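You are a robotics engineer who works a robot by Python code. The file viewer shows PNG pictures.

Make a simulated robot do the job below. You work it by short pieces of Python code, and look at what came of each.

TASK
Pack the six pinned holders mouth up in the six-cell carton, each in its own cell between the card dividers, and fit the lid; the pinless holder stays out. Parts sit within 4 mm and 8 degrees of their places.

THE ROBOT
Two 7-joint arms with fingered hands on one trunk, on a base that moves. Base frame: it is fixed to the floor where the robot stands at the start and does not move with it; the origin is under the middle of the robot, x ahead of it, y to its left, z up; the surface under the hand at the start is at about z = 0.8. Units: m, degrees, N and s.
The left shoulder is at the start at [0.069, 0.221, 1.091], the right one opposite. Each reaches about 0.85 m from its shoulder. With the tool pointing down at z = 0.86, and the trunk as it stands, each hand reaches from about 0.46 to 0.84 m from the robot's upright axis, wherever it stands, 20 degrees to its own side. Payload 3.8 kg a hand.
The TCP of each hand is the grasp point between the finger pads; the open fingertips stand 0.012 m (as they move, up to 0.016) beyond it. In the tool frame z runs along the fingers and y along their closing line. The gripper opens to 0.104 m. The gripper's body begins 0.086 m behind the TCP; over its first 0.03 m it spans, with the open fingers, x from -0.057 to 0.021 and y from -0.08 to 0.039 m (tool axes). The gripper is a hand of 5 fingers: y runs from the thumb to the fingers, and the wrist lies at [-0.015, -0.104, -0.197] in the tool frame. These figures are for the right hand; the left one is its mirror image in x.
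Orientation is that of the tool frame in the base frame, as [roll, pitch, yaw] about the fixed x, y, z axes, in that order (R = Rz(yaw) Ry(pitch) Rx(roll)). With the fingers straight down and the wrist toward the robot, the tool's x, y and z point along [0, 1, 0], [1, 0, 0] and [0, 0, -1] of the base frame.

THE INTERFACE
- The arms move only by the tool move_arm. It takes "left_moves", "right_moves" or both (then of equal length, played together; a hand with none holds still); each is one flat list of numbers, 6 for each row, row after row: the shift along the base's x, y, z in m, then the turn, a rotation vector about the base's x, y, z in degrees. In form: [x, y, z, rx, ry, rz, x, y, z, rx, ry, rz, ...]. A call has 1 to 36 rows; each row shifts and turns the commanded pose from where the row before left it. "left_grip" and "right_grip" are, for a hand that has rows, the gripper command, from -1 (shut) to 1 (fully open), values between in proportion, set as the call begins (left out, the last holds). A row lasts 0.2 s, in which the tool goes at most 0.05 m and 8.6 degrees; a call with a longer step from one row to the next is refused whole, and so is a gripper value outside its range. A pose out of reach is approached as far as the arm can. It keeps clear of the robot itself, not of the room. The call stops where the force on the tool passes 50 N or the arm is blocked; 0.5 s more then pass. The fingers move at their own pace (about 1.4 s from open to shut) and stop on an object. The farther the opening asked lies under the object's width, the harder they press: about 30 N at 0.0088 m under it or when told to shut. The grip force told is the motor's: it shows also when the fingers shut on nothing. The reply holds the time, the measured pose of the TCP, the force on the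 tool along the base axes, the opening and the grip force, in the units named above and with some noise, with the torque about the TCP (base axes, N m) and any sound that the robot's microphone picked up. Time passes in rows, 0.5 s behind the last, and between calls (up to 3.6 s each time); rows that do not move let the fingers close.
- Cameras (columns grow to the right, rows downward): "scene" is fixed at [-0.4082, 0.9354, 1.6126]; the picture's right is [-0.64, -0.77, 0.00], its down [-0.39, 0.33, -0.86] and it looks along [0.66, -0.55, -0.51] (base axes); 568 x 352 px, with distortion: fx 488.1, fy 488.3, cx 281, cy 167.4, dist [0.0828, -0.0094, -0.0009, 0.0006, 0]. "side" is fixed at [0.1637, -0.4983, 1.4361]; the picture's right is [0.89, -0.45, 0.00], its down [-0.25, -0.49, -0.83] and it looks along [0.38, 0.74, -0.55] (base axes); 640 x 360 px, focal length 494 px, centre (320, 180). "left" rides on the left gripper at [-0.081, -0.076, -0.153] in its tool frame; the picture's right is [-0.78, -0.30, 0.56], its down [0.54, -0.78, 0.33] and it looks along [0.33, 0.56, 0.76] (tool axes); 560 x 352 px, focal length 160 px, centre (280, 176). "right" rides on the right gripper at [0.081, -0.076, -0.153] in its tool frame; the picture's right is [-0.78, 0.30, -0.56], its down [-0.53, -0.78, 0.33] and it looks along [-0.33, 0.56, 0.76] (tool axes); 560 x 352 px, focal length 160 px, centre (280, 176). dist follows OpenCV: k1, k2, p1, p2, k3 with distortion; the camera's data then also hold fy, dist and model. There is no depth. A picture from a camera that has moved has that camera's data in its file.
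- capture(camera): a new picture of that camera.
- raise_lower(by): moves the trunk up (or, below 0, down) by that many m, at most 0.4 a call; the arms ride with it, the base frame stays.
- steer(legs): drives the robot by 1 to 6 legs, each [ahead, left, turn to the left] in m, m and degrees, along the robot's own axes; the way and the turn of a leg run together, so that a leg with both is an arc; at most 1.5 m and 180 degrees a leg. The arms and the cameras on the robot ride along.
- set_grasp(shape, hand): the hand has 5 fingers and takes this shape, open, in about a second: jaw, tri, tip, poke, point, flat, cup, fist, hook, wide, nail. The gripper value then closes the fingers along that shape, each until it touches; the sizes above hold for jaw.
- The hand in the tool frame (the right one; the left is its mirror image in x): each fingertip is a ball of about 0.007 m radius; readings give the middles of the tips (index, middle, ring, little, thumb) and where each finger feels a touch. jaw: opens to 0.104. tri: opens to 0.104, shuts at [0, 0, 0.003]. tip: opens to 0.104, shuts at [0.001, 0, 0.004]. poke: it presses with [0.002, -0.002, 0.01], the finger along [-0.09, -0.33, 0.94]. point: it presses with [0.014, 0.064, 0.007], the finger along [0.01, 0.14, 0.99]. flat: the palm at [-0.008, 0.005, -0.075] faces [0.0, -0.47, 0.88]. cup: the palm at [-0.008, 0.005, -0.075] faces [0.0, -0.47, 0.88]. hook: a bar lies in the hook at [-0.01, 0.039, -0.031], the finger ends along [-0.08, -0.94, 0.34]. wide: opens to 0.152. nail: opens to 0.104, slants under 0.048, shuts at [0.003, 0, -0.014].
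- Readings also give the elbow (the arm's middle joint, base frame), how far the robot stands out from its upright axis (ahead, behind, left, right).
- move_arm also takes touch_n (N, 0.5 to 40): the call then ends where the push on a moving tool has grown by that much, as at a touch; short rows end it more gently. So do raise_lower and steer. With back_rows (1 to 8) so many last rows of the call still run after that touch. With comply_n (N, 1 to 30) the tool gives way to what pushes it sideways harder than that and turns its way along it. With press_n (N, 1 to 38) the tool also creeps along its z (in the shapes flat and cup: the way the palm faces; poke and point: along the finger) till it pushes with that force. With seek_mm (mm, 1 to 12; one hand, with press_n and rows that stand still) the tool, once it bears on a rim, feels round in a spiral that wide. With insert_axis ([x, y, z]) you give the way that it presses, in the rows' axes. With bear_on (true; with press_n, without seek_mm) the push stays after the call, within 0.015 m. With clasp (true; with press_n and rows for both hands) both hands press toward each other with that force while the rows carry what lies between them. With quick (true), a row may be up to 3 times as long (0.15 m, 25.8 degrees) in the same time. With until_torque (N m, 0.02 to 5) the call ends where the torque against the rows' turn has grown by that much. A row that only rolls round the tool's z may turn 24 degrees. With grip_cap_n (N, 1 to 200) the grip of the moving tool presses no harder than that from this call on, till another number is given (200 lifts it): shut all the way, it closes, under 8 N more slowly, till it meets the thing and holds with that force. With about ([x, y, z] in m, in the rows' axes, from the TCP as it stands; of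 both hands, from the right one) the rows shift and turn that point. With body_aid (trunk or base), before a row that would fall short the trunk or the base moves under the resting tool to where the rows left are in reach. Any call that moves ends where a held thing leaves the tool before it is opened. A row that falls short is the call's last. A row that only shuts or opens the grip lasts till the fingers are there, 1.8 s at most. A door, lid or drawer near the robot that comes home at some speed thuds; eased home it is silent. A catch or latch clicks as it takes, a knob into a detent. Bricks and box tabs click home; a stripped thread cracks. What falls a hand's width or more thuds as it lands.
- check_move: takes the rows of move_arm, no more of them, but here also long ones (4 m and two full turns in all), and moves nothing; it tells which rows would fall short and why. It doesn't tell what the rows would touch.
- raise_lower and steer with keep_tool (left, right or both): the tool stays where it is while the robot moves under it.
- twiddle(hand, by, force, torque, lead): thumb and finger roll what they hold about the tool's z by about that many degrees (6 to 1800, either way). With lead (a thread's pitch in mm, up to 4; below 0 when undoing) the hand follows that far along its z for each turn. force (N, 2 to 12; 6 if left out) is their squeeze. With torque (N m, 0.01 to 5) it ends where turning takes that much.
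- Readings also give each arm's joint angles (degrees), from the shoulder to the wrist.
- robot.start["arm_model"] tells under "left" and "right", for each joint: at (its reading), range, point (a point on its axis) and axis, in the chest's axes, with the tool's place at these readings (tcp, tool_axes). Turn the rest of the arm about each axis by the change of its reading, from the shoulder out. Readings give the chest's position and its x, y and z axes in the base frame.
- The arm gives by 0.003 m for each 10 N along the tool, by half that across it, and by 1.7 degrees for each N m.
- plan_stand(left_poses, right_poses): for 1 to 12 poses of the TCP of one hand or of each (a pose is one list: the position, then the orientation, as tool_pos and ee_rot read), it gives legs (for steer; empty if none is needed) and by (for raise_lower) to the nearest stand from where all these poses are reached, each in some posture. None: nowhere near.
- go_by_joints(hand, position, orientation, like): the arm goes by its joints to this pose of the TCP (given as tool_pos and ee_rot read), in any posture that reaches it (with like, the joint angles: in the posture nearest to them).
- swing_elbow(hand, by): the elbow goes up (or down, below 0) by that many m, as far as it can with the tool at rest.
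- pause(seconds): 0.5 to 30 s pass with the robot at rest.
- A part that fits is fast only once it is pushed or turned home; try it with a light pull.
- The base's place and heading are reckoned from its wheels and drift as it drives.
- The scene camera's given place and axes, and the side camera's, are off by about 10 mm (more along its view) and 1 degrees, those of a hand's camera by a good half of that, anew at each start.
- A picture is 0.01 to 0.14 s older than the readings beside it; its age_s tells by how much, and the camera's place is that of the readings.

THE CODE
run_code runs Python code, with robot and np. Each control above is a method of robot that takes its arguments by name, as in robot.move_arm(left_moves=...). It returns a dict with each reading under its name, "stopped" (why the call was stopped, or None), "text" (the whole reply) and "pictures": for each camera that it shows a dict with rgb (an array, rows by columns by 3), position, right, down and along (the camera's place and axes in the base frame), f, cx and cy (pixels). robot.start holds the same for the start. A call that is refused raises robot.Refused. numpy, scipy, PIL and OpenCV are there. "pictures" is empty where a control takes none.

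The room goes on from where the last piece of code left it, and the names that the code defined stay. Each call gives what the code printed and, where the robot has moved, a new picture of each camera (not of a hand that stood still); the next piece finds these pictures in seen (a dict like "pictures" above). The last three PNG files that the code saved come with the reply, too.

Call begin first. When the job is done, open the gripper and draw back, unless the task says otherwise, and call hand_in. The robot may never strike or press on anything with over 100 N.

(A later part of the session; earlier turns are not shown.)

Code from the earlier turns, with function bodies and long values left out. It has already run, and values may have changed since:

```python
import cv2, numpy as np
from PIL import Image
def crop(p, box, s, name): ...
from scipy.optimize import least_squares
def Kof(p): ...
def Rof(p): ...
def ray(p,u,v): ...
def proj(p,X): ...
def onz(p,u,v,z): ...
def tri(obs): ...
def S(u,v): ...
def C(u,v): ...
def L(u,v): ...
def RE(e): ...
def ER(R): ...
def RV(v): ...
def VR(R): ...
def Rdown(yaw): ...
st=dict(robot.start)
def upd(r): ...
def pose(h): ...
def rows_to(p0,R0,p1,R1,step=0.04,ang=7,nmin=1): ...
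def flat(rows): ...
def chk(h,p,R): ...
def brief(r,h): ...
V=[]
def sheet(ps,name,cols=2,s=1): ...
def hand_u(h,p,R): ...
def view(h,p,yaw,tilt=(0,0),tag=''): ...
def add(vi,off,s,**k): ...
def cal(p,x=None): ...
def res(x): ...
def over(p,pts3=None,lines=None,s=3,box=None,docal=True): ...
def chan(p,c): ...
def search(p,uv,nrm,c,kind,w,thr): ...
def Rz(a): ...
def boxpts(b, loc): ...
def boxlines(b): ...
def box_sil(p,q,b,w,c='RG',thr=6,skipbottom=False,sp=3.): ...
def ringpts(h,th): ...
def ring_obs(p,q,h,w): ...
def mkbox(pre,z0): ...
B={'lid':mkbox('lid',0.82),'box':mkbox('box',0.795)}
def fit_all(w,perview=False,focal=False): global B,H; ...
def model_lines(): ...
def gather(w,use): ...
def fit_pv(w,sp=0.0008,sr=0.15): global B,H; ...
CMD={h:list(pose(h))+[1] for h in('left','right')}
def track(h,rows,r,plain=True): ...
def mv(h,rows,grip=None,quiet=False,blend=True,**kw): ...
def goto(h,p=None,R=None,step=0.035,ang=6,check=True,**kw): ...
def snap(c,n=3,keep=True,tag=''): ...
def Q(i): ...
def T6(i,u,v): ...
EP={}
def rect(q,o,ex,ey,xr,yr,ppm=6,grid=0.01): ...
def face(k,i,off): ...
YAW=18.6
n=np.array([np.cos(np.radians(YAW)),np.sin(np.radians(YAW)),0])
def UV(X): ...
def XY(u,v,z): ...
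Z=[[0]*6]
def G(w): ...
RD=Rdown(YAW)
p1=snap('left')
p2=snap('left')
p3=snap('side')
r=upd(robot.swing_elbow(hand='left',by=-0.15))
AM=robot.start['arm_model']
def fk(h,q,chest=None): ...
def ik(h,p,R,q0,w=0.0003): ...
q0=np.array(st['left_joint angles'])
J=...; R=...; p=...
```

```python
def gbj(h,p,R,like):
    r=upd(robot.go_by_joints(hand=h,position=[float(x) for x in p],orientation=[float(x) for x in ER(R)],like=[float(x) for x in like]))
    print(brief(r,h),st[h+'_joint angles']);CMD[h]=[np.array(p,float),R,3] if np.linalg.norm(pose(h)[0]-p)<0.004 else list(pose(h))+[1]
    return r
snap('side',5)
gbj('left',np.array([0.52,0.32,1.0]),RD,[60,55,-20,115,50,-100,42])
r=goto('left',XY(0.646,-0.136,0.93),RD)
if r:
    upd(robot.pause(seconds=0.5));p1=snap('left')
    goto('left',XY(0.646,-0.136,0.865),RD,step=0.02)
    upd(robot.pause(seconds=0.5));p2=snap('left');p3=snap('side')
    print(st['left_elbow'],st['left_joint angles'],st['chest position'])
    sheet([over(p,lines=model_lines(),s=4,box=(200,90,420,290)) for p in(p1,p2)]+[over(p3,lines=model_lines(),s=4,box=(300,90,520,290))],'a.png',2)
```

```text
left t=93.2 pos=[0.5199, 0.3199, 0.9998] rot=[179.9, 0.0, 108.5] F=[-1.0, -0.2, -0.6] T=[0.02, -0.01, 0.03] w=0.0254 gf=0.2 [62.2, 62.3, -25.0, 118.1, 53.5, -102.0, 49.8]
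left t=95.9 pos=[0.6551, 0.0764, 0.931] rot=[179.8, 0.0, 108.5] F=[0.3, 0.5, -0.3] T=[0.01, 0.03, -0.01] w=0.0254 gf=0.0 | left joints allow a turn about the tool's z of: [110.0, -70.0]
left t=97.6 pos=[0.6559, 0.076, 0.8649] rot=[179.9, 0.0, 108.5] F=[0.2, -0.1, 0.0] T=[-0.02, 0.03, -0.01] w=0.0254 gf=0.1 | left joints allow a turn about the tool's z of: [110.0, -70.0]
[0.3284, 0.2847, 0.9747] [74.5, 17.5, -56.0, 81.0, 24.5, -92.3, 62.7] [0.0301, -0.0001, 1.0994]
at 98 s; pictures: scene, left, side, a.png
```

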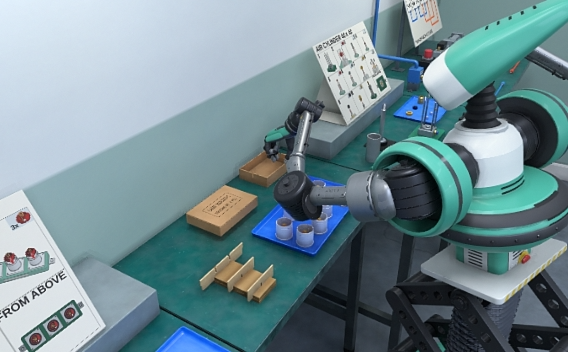

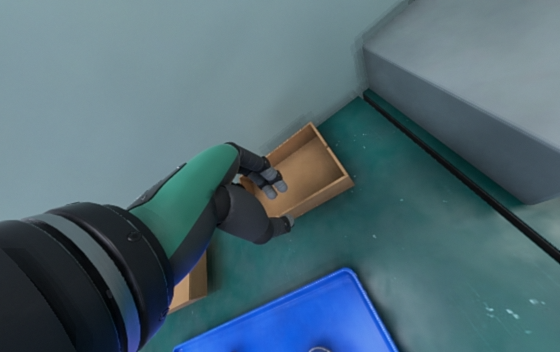

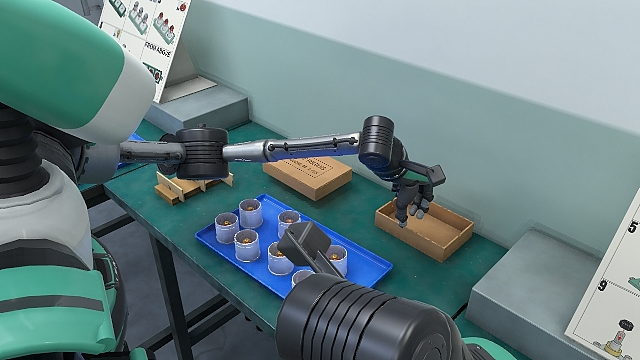

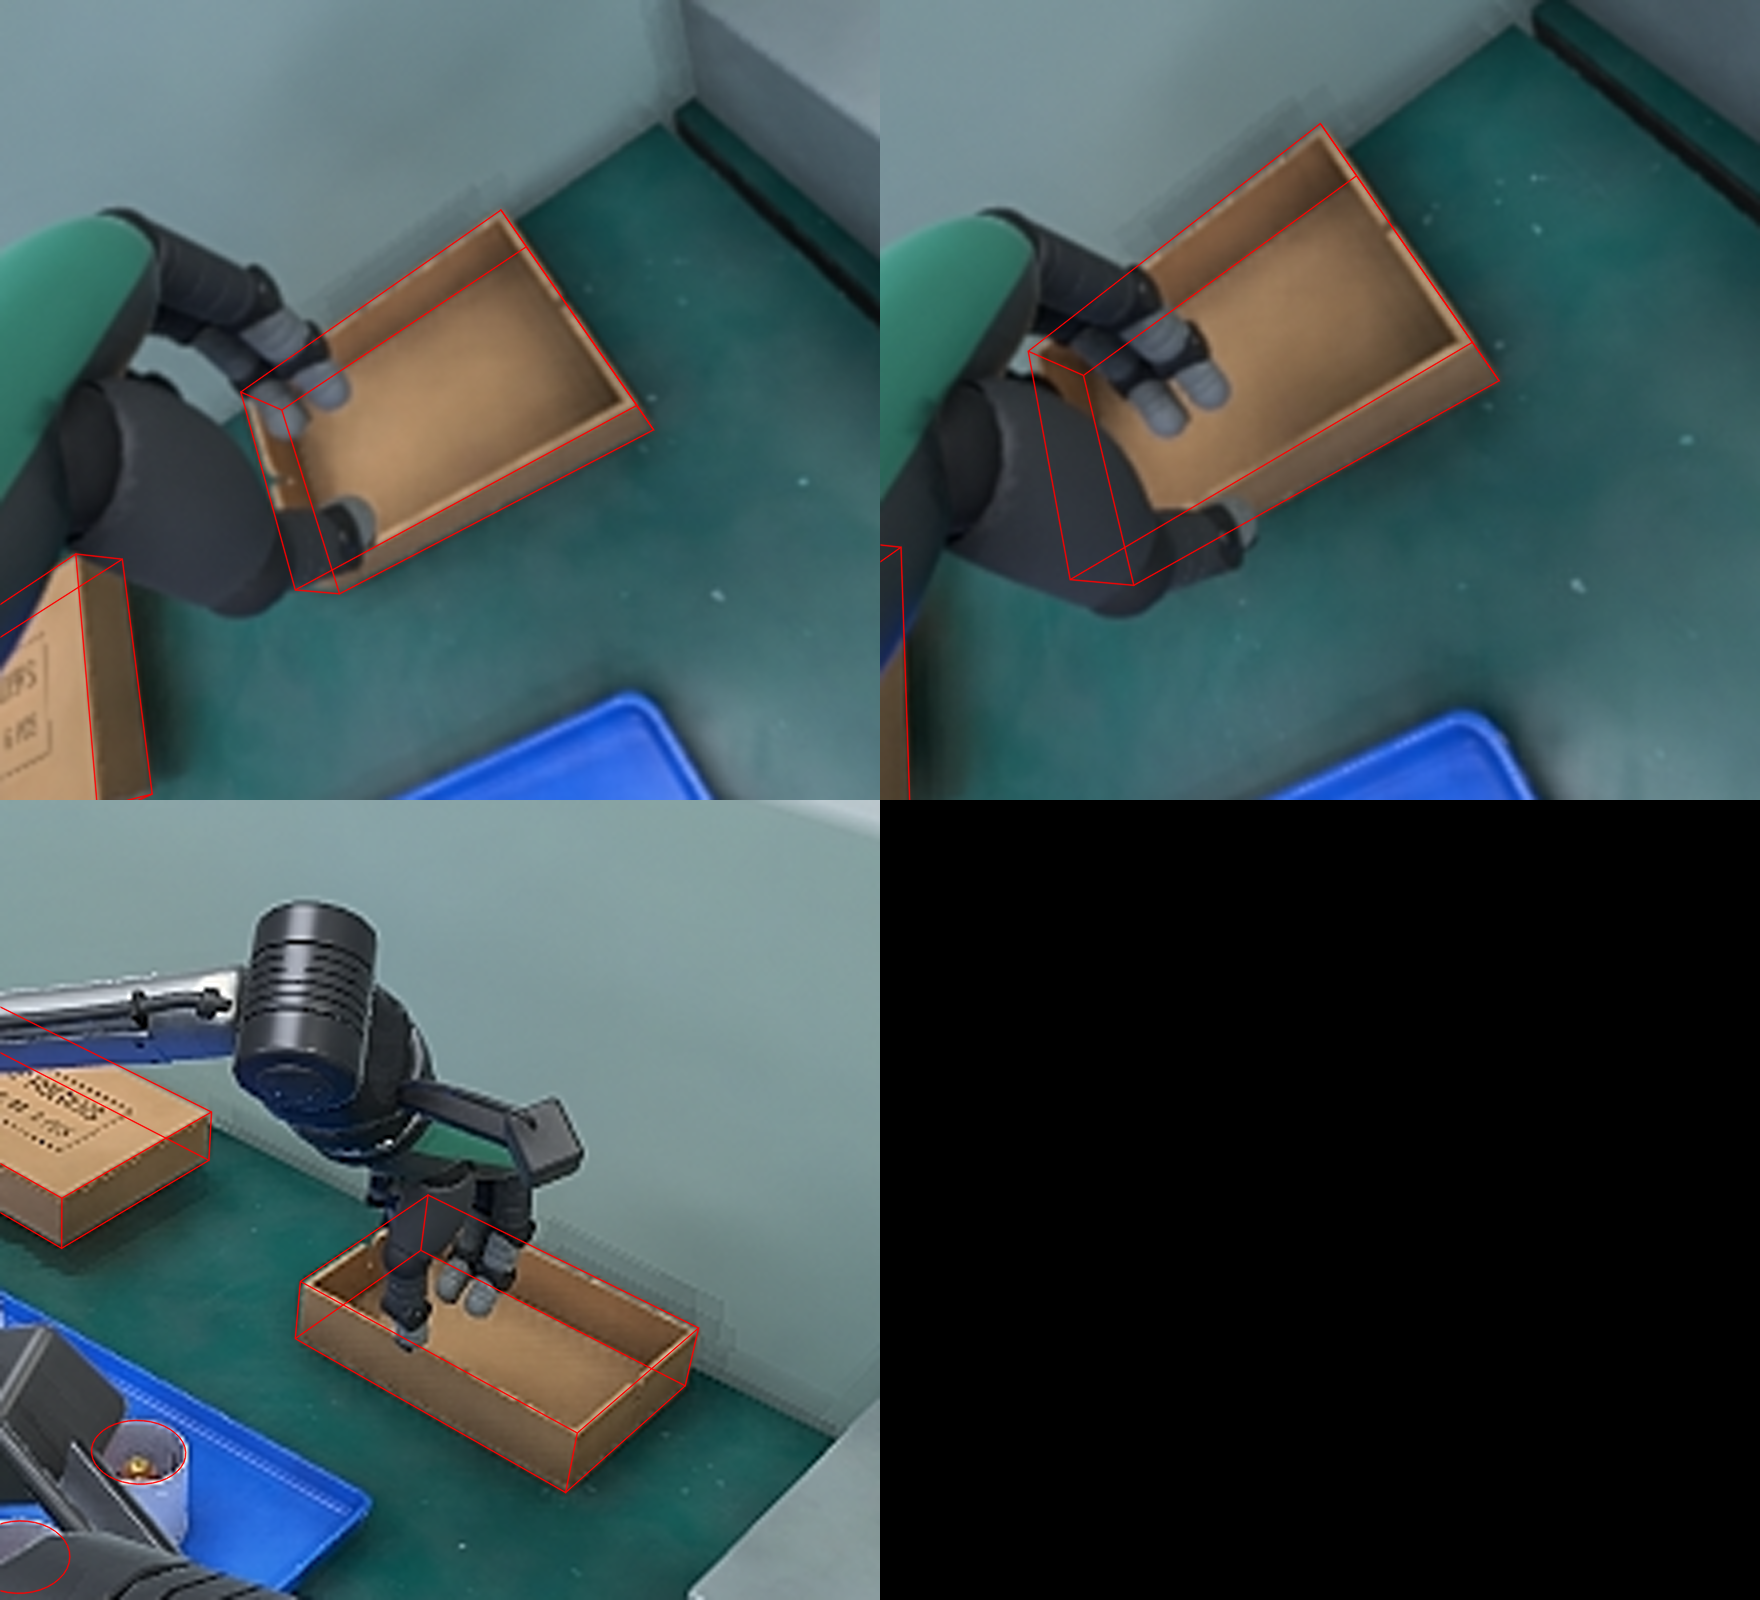

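```python
r=upd(robot.swing_elbow(hand='left',by=0.04));print(st['left_elbow'],st['left_joint angles'])
r=goto('left',XY(0.646,-0.136,0.828),RD,step=0.006,touch_n=3)
print(st['left_elbow'])
if not r['stopped']:
    r=goto('left',XY(0.646-0.022,-0.136,0.828),RD,step=0.002,touch_n=3)
    upd(robot.pause(seconds=0.5));p2=snap('left');p3=snap('side')
    sheet([over(p,lines=model_lines(),s=4,box=(200,90,420,290)) for p in(p2,)]+[over(p3,lines=model_lines(),s=4,box=(300,90,520,290))],'a.png',2)
```

```text
[0.3373, 0.3026, 1.0118] [82.9, 21.6, -68.5, 80.8, 34.8, -88.3, 69.7]
left t=101.0 pos=[0.656, 0.076, 0.829] rot=[179.8, 0.0, 108.5] F=[0.3, 0.2, 0.2] T=[-0.02, 0.02, 0.03] w=0.0254 gf=0.0 | left joints allow a turn about the tool's z of: [110.0, -60.0]
[0.3343, 0.3058, 0.9943]
left t=103.6 pos=[0.6364, 0.0703, 0.8267] rot=[179.8, 0.0, 108.5] F=[0.6, -0.1, -0.3] T=[0.01, -0.01, 0.0] w=0.0254 gf=0.3 | left joints allow a turn about the tool's z of: [120.0, -70.0]
at 104 s; pictures: scene, left, side, a.png
```

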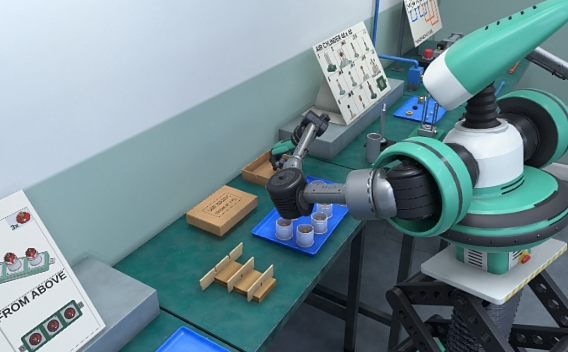

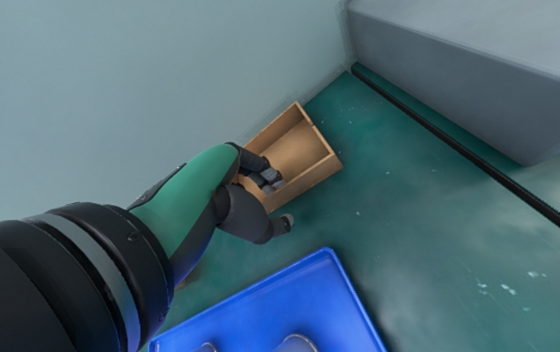

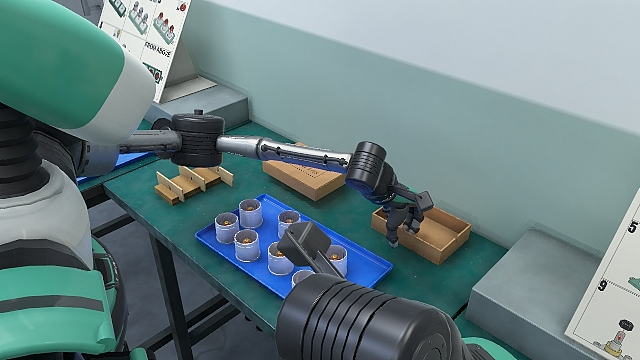

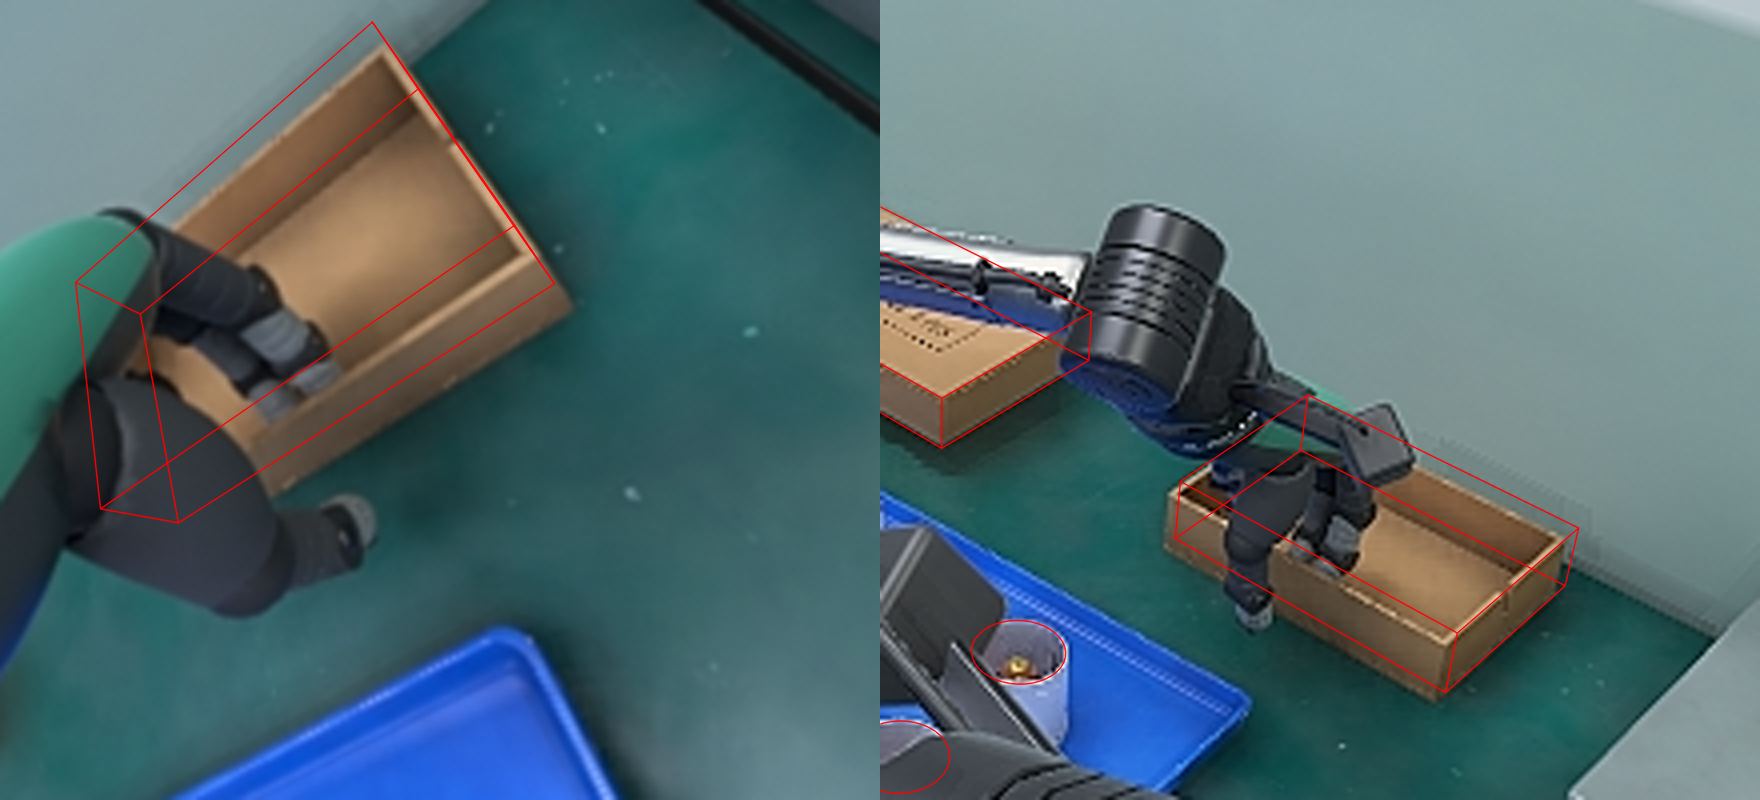

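```python
X,e=tri([(Q(22),(1345-728)/1.3,264/1.3),(Q(23),510/1.3,(700-458)/1.3),(Q(21),620/1.3,150/1.3),(Q(12),(905-672)/1.2,291/1.2)]);print('tray far-right corner',UV(X),e)
if UV(X)[0]<0.567:
    r=goto('left',XY(0.601,-0.136,0.828),RD,step=0.002,touch_n=3)
    goto('left',XY(0.610,-0.136,0.830),RD,step=0.003,quiet=True)
    goto('left',XY(0.610,-0.136,0.89),RD,step=0.015,quiet=True)
    upd(robot.pause(seconds=0.5));p1=snap('left')
    goto('left',XY(0.66,-0.03,0.90),RD,quiet=True)
    upd(robot.pause(seconds=0.5));p2=snap('left');p3=snap('side');print(len(V))
    B['box0']=B['box'].copy();B['box'][:2]-=n[:2]*0.034
    sheet([over(p,lines=boxlines(B['box']),s=4,box=(200,60,420,260)) for p in(p1,)]+[over(p2,lines=boxlines(B['box']),s=4,box=(300,40,520,240)),over(p3,lines=boxlines(B['box']),s=4,box=(300,90,520,290))],'a.png',2)
    BOX0=B.pop('box0')
```

```text
tray far-right corner [ 0.5623 -0.1637  0.8107] [0.0022 0.0028 0.0012 0.002 ]
left t=107.1 pos=[0.6128, 0.0632, 0.8272] rot=[179.9, 0.0, 108.5] F=[0.0, -0.1, 1.1] T=[0.01, 0.01, -0.02] w=0.0254 gf=0.0 | left joints allow a turn about the tool's z of: [140.0, -80.0]
45
at 112 s; pictures: scene, left, side, a.png
```

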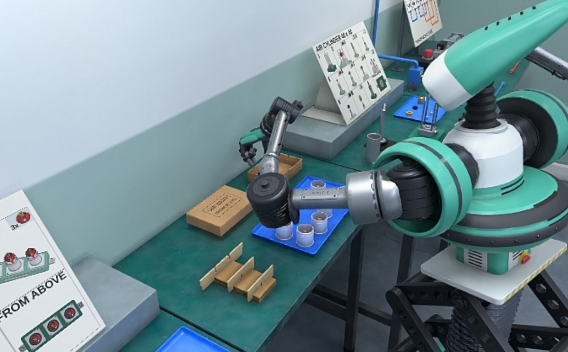

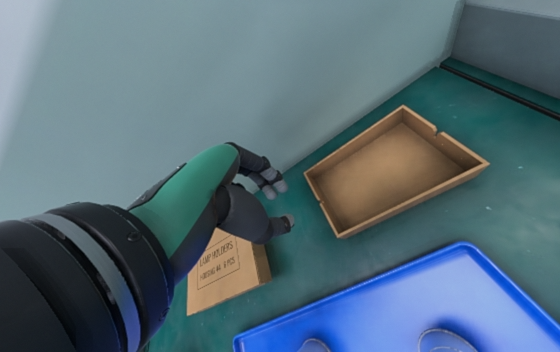

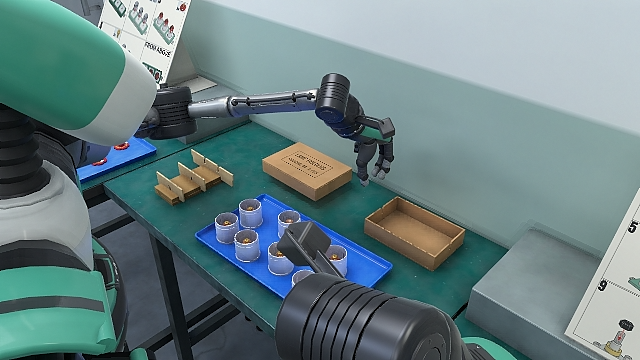

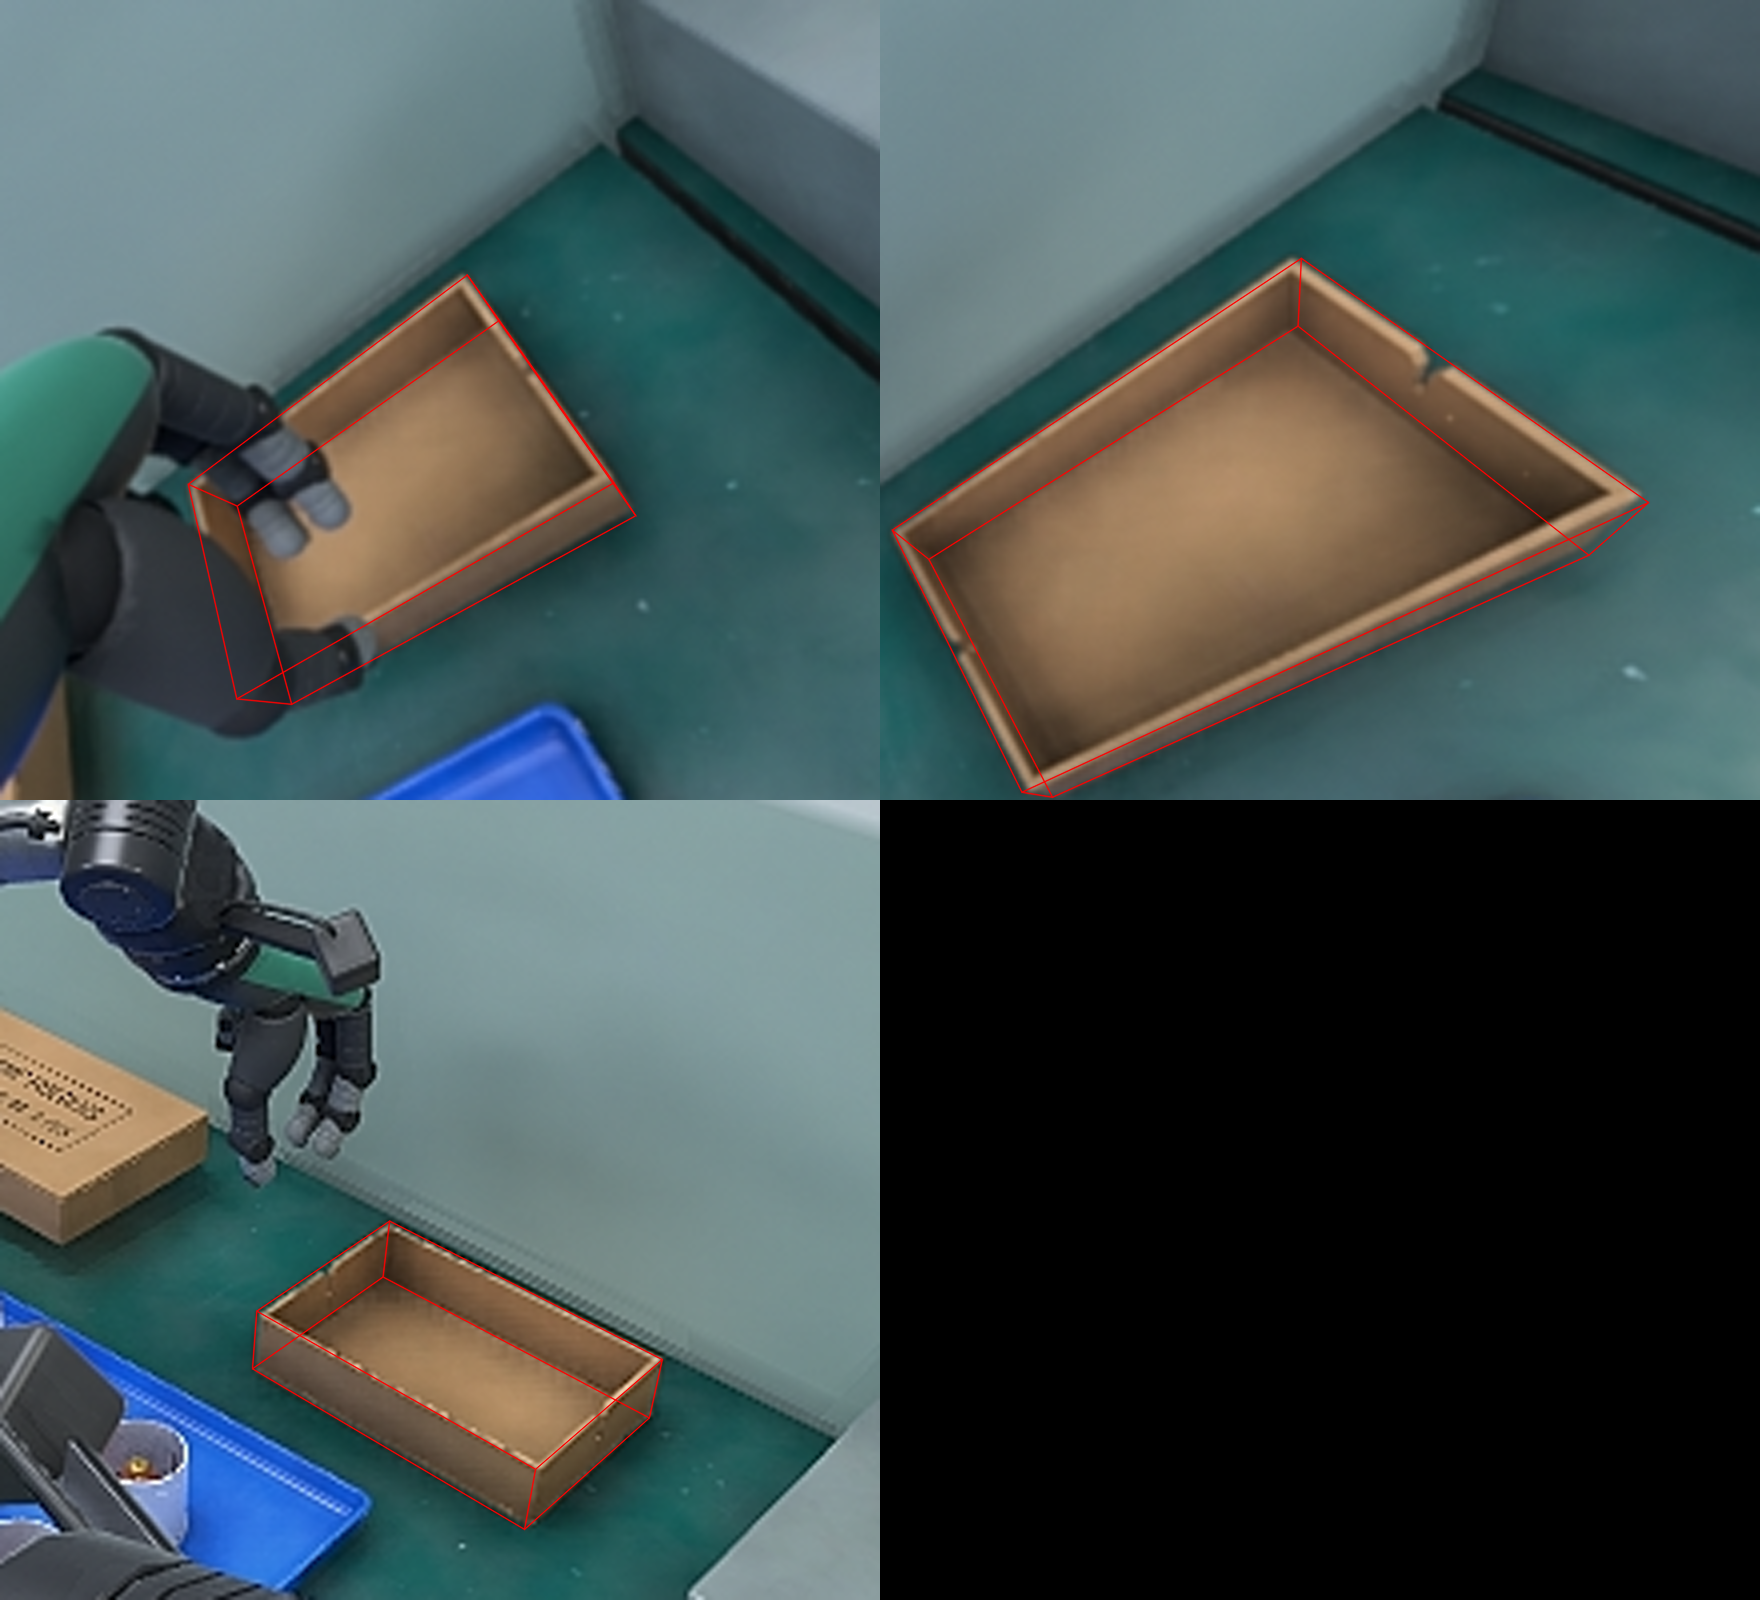

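```python
def QQ(p):
    for i,v in enumerate(V):
        if v is p: return Q(i)
    return cal(p)
def fit_box(b,ps,free=(0,1,2),ws=(3,2,1.5),c='RG',thr=6,keep=None,verbose=True):
    b=np.array(b,float);free=list(free);qs=[QQ(p) for p in ps]
    for w in ws:
        O=[]
        for p,q in zip(ps,qs):
            o=box_sil(p,q,b,w,c,thr)
            if o is None: continue
            if keep is not None:
                m=keep(o[0]);o=[a[m] for a in o]
            if len(o[0])>3: O.append((q,o))
        def res(x):
            bb=b.copy();bb[free]=x
            return np.concatenate([((proj(q,boxpts(bb,l))-f)*nr).sum(1) for q,(l,f,nr) in O])
        s=least_squares(res,b[free],loss='cauchy',f_scale=max(0.3,w/5),x_scale=np.array([.001,.001,.3,.001,.001,.001,.001])[free])
        b[free]=s.x
    if verbose: print('uv',UV(np.r_[b[:2],0])[:2]*1000,'yaw %.2f'%b[2],'size',b[3:5]*1000,'z',b[5:]*1000,'n',len(s.fun),'mad %.2f'%(np.median(np.abs(s.fun))*1.48))
    return b
print('old carton, side only');fit_box(BOX0,[V[35]] if V[35]['cam']=='side' else [V[36]])
print([(i,V[i]['cam']) for i in range(33,45)])
for i in(42,43,44): fit_box(B['box'],[V[i]])
B['box']=fit_box(B['box'],V[42:45])
CARD={}
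for k,Ln in(('L',0.160),('A',0.1),('B',0.1)):
    c=(EP[k+'l']+EP[k+'r'])/2
    b=np.r_[c[:2],18.6,0.004,Ln,0.808,0.8405]
    kp=(lambda l:(np.abs(l[:,1])>0.5)&((l[:,2]>0.2)|(np.abs(l[:,1])<0.9))) if k=='L' else (lambda l:np.abs(l[:,1])>0.75)
    CARD[k]=fit_box(b,[V[i] for i in(0,2,3,4,5,6,10,26,27,28,29,30,31,32)],free=range(7),ws=(2,1.5,1.5),keep=kp,thr=5)
sheet([over(V[i],lines=[l for b in CARD.values() for l in boxlines(b)],s=5,box=bx) for i,bx in((32,(270,180,450,350)),(29,(270,150,460,340)),(3,(140,135,250,215)),(2,(190,230,290,310)))],'a.png',2)
```

```text
old carton, side only
uv [ 698.5848 -136.9422] yaw 17.93 size [108.0194 161.3042] z [800.7799 837.384 ] n 26 mad 0.10
[(33, 'left'), (34, 'left'), (35, 'side'), (36, 'side'), (37, 'left'), (38, 'left'), (39, 'side'), (40, 'left'), (41, 'side'), (42, 'left'), (43, 'left'), (44, 'side')]
uv [ 665.1348 -136.6565] yaw 19.34 size [108.0194 161.3042] z [800.7799 837.384 ] n 56 mad 0.12
uv [ 665.131  -136.1887] yaw 19.51 size [108.0194 161.3042] z [800.7799 837.384 ] n 119 mad 0.25
uv [ 664.4956 -136.8779] yaw 19.59 size [108.0194 161.3042] z [800.7799 837.384 ] n 85 mad 0.39
uv [ 665.0491 -136.3194] yaw 19.54 size [108.0194 161.3042] z [800.7799 837.384 ] n 260 mad 0.26
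uv [519.6287 325.3848] yaw 18.66 size [  4.3518 160.0841] z [807.1657 840.6618] n 302 mad 0.34
uv [464.2076 324.7632] yaw 18.75 size [ 3.433  99.3289] z [808.8903 842.7737] n 147 mad 0.25
uv [408.7652 325.3626] yaw 18.79 size [  3.5471 100.1259] z [806.4381 839.6365] n 141 mad 0.44
at 112 s; pictures: a.png
```

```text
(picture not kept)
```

```python
def arm(h): print('   ',h,'q',st[h+'_joint angles'],'elbow',st[h+'_elbow'])
RL=Rdown(18.7)
for uv in[(0.62,0.08),(0.58,0.17),(0.55,0.25),(0.5196,0.3254)]:
    r=goto('left',XY(*uv,0.915),RL,quiet=True);arm('left')
    if r is None or st['left_joint angles'][1]>88: break
```

```text
left q [76.7, 62.4, -57.3, 113.5, 49.9, -86.7, 62.4] elbow [0.2182, 0.4677, 1.0404]
    left q [70.1, 84.9, -53.2, 125.0, 59.1, -76.5, 60.5] elbow [0.1194, 0.5125, 1.0786]
    left q [68.1, 105.9, -56.0, 129.4, 68.6, -60.8, 53.5] elbow [0.0335, 0.5051, 1.1359]
at 116 s; pictures: scene, left, side
```

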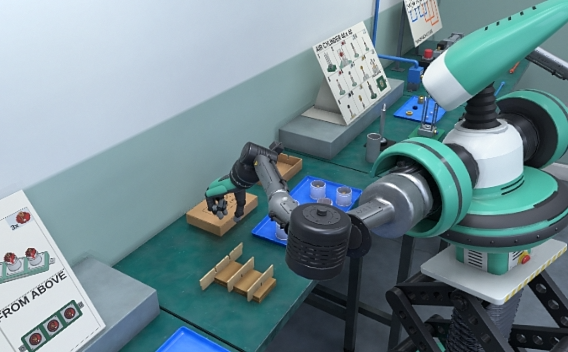

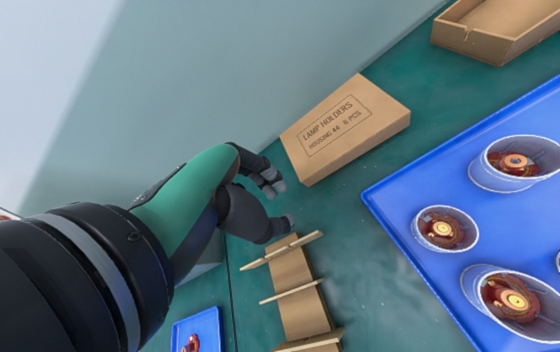

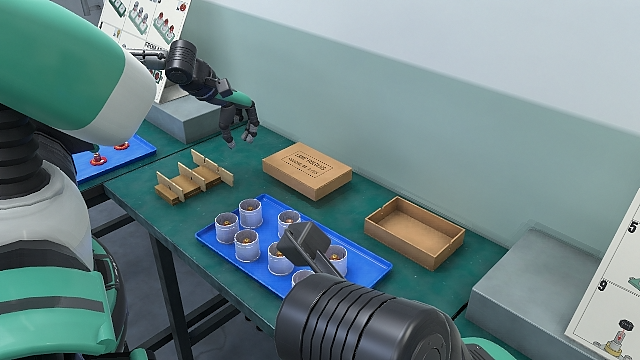

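```python
r=goto('left',XY(0.5196,0.3254,0.90),RL);arm('left')
r=goto('left',XY(0.5196,0.3254,0.862),RL,step=0.015);arm('left')
upd(robot.pause(seconds=0.5));p1=snap('left');p2=snap('scene');p3=snap('side')
def cardlines(): return [l for b in CARD.values() for l in boxlines(b)]
sheet([over(p1,lines=cardlines(),s=4,box=(220,130,420,330)),over(p2,lines=cardlines(),s=5,box=(170,170,310,320)),over(p3,lines=cardlines(),s=5,box=(140,90,280,220))],'a.png',3)
print(chk('left',XY(0.5196,0.3254,0.833),RL))
```

```text
left t=116.7 pos=[0.3881, 0.4737, 0.8988] rot=[-179.8, 0.0, 109.0] F=[0.7, -0.9, 0.3] T=[0.0, 0.02, 0.02] w=0.0254 gf=0.2 | left joints allow a turn about the tool's z of: [150.0, -80.0]
    left q [70.3, 121.3, -66.8, 129.7, 75.3, -46.1, 41.7] elbow [-0.0344, 0.4845, 1.1683]
left t=117.8 pos=[0.3888, 0.4743, 0.8617] rot=[-179.7, -0.1, 109.0] F=[1.3, 0.7, 0.8] T=[-0.01, 0.01, -0.02] w=0.0254 gf=0.1 | left joints allow a turn about the tool's z of: [200.0, -90.0]
    left q [68.0, 119.3, -71.7, 129.3, 67.6, -41.5, 46.7] elbow [-0.0226, 0.4897, 1.1672]
every row is in reach
left fingertips at the last pose, as now bent (base frame): [[0.41, 0.473, 0.829], [0.404, 0.49, 0.829], [0.374, 0.496, 0.888], [0.369, 0.506, 0.895], [0.368, 0.468, 0.83]]
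at 118 s; pictures: scene, left, side
```

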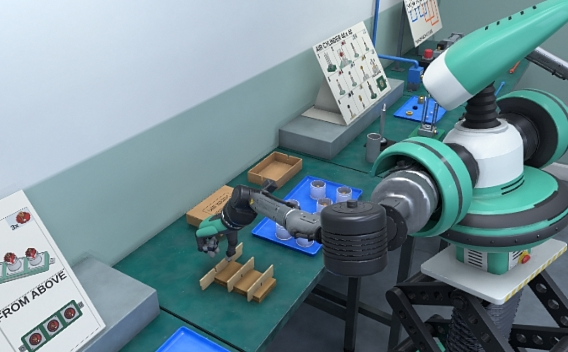

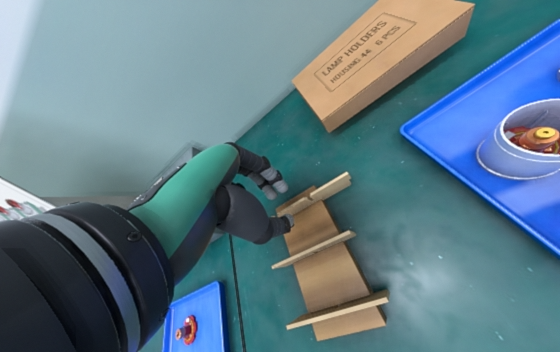

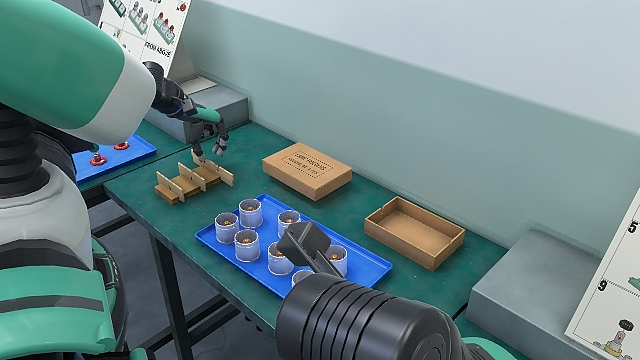

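```python
_k=[0]
def show(ims,cols=2,s=1):
    _k[0]+=1;sheet(ims,f'v{_k[0]}.png',cols,s)
for k in 'LAB': CARD[k][2]=18.7;CARD[k][3]=0.0038;CARD[k][5:]=[0.8075,0.8405]
kpL=lambda l:(np.abs(l[:,1])>0.5)&((l[:,2]>0.2)|(np.abs(l[:,1])<0.9))
fit_box(B['lid'],[p1]);print(UV(np.r_[B['lid'][:2],0]))
r=goto('left',XY(0.5196,0.3254,0.833),RL,step=0.005,touch_n=3)
upd(robot.pause(seconds=0.5));pa=snap('left')
print('cmd',UV(CMD['left'][0]),'meas',UV(pose('left')[0]))
if not r['stopped']:
    r=mv('left',Z,grip=G(0.012),quiet=True)
    r=mv('left',Z,grip=-1,grip_cap_n=14)
    r=upd(robot.pause(seconds=0.6));print(brief(r,'left'),st['left_fingertips'])
pb=snap('left')
show([over(p,lines=cardlines(),s=4,box=(220,130,420,330)) for p in(p1,pa,pb)],3)
```

```text
uv [654.687  149.9191] yaw 18.81 size [118.1497 170.2094] z [820.8427 852.9529] n 88 mad 0.40
[0.655  0.1503 0.    ]
left t=119.9 pos=[0.3892, 0.4739, 0.833] rot=[-179.7, -0.1, 109.0] F=[-0.7, 0.3, 0.4] T=[-0.01, -0.01, -0.02] w=0.0254 gf=0.1 | left joints allow a turn about the tool's z of: [10.0, -100.0]
cmd [0.5197 0.3254 0.833 ] meas [0.5202 0.3251 0.8326]
left t=123.1 pos=[0.3892, 0.4739, 0.8326] rot=[-179.7, -0.1, 109.0] F=[0.0, 0.1, 0.4] T=[0.0, 0.0, 0.01] w=0.0 gf=14.1 meanF=[-0.15, -0.15, 0.28] | left_touch: [[-0.0083, 0.0018, 0.0034], [0.0099, 0.0017, 0.0031], -, -, [-0.0003, -0.0013, 0.0028]] | left joints allow a turn about the tool's z of: [10.0, -100.0]
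left t=123.7 pos=[0.3893, 0.4739, 0.8326] rot=[-179.7, -0.1, 109.0] F=[-0.3, 0.8, -0.4] T=[-0.02, 0.0, -0.01] w=0.0 gf=13.8 meanF=[-0.31, -0.15, 0.22] | left_touch: [[-0.0074, 0.0019, 0.003], [0.0083, 0.0022, 0.0024], -, -, [-0.0005, -0.0007, 0.0028]] [[-0.0085, 0.0065, 0.0041], [0.0091, 0.007, 0.0037], [0.0254, -0.0059, -0.0653], [0.0369, -0.0057, -0.0698], [0.0003, -0.0061, 0.0024]]
at 124 s; pictures: scene, left, side
```

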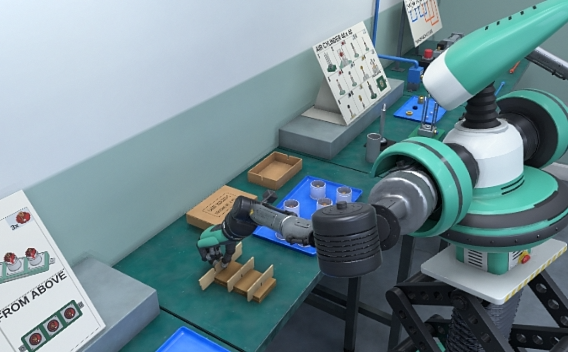

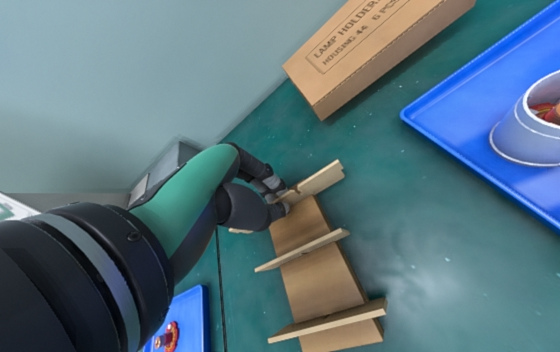

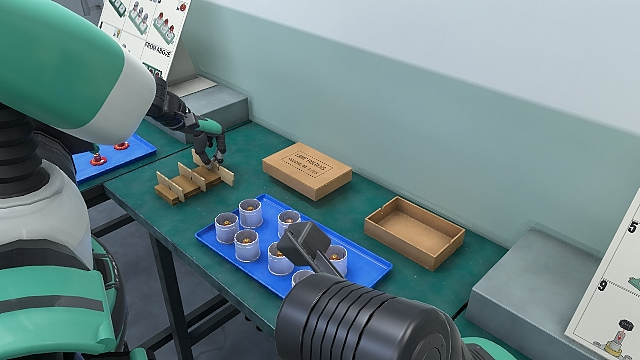

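```python
def show(ims,cols=2,s=1):
    _k[0]+=1;nm=f'v{_k[0]}.png';sheet(ims,nm,cols,s)
    im=Image.open(nm)
    if max(im.size)>1990:
        f=1990/max(im.size);im.resize((int(im.size[0]*f),int(im.size[1]*f)),Image.LANCZOS).save(nm)
r=goto('left',XY(0.5196,0.3254,0.848),RL,step=0.003,touch_n=5)
pc=snap('side')
if not r['stopped']:
    r=goto('left',XY(0.5196,0.3254,0.90),RL,step=0.012)
upd(robot.pause(seconds=0.5));pd=snap('left');pe=snap('scene');pf=snap('side')
show([over(p,lines=cardlines(),s=3.3,box=(220,130,420,330)) for p in(pa,pb,pd)]+[over(pe,lines=cardlines(),s=4.4,box=(170,170,320,320)),over(pf,lines=cardlines(),s=4.7,box=(140,90,280,220))],3)
```

```text
left t=125.3 pos=[0.3897, 0.4734, 0.8478] rot=[-179.8, -0.1, 108.4] F=[-0.5, 0.4, -0.5] T=[0.03, 0.01, 0.01] w=0.0 gf=14.1 | left_touch: [[-0.0072, 0.0019, 0.0034], [0.0091, 0.0015, 0.0033], -, -, [0.0004, -0.0004, 0.0028]] | left joints allow a turn about the tool's z of: [200.0, -100.0]
left t=126.8 pos=[0.3888, 0.4732, 0.8992] rot=[-179.8, -0.1, 108.4] F=[-0.2, -0.5, 0.0] T=[0.0, -0.01, 0.04] w=0.0 gf=14.1 | left_touch: [[-0.0091, 0.0025, 0.0026], [0.009, 0.0019, 0.0029], -, -, [0.0001, -0.0008, 0.003]] | left joints allow a turn about the tool's z of: [150.0, -80.0]
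at 127 s; pictures: scene, left, side, v2.png
```

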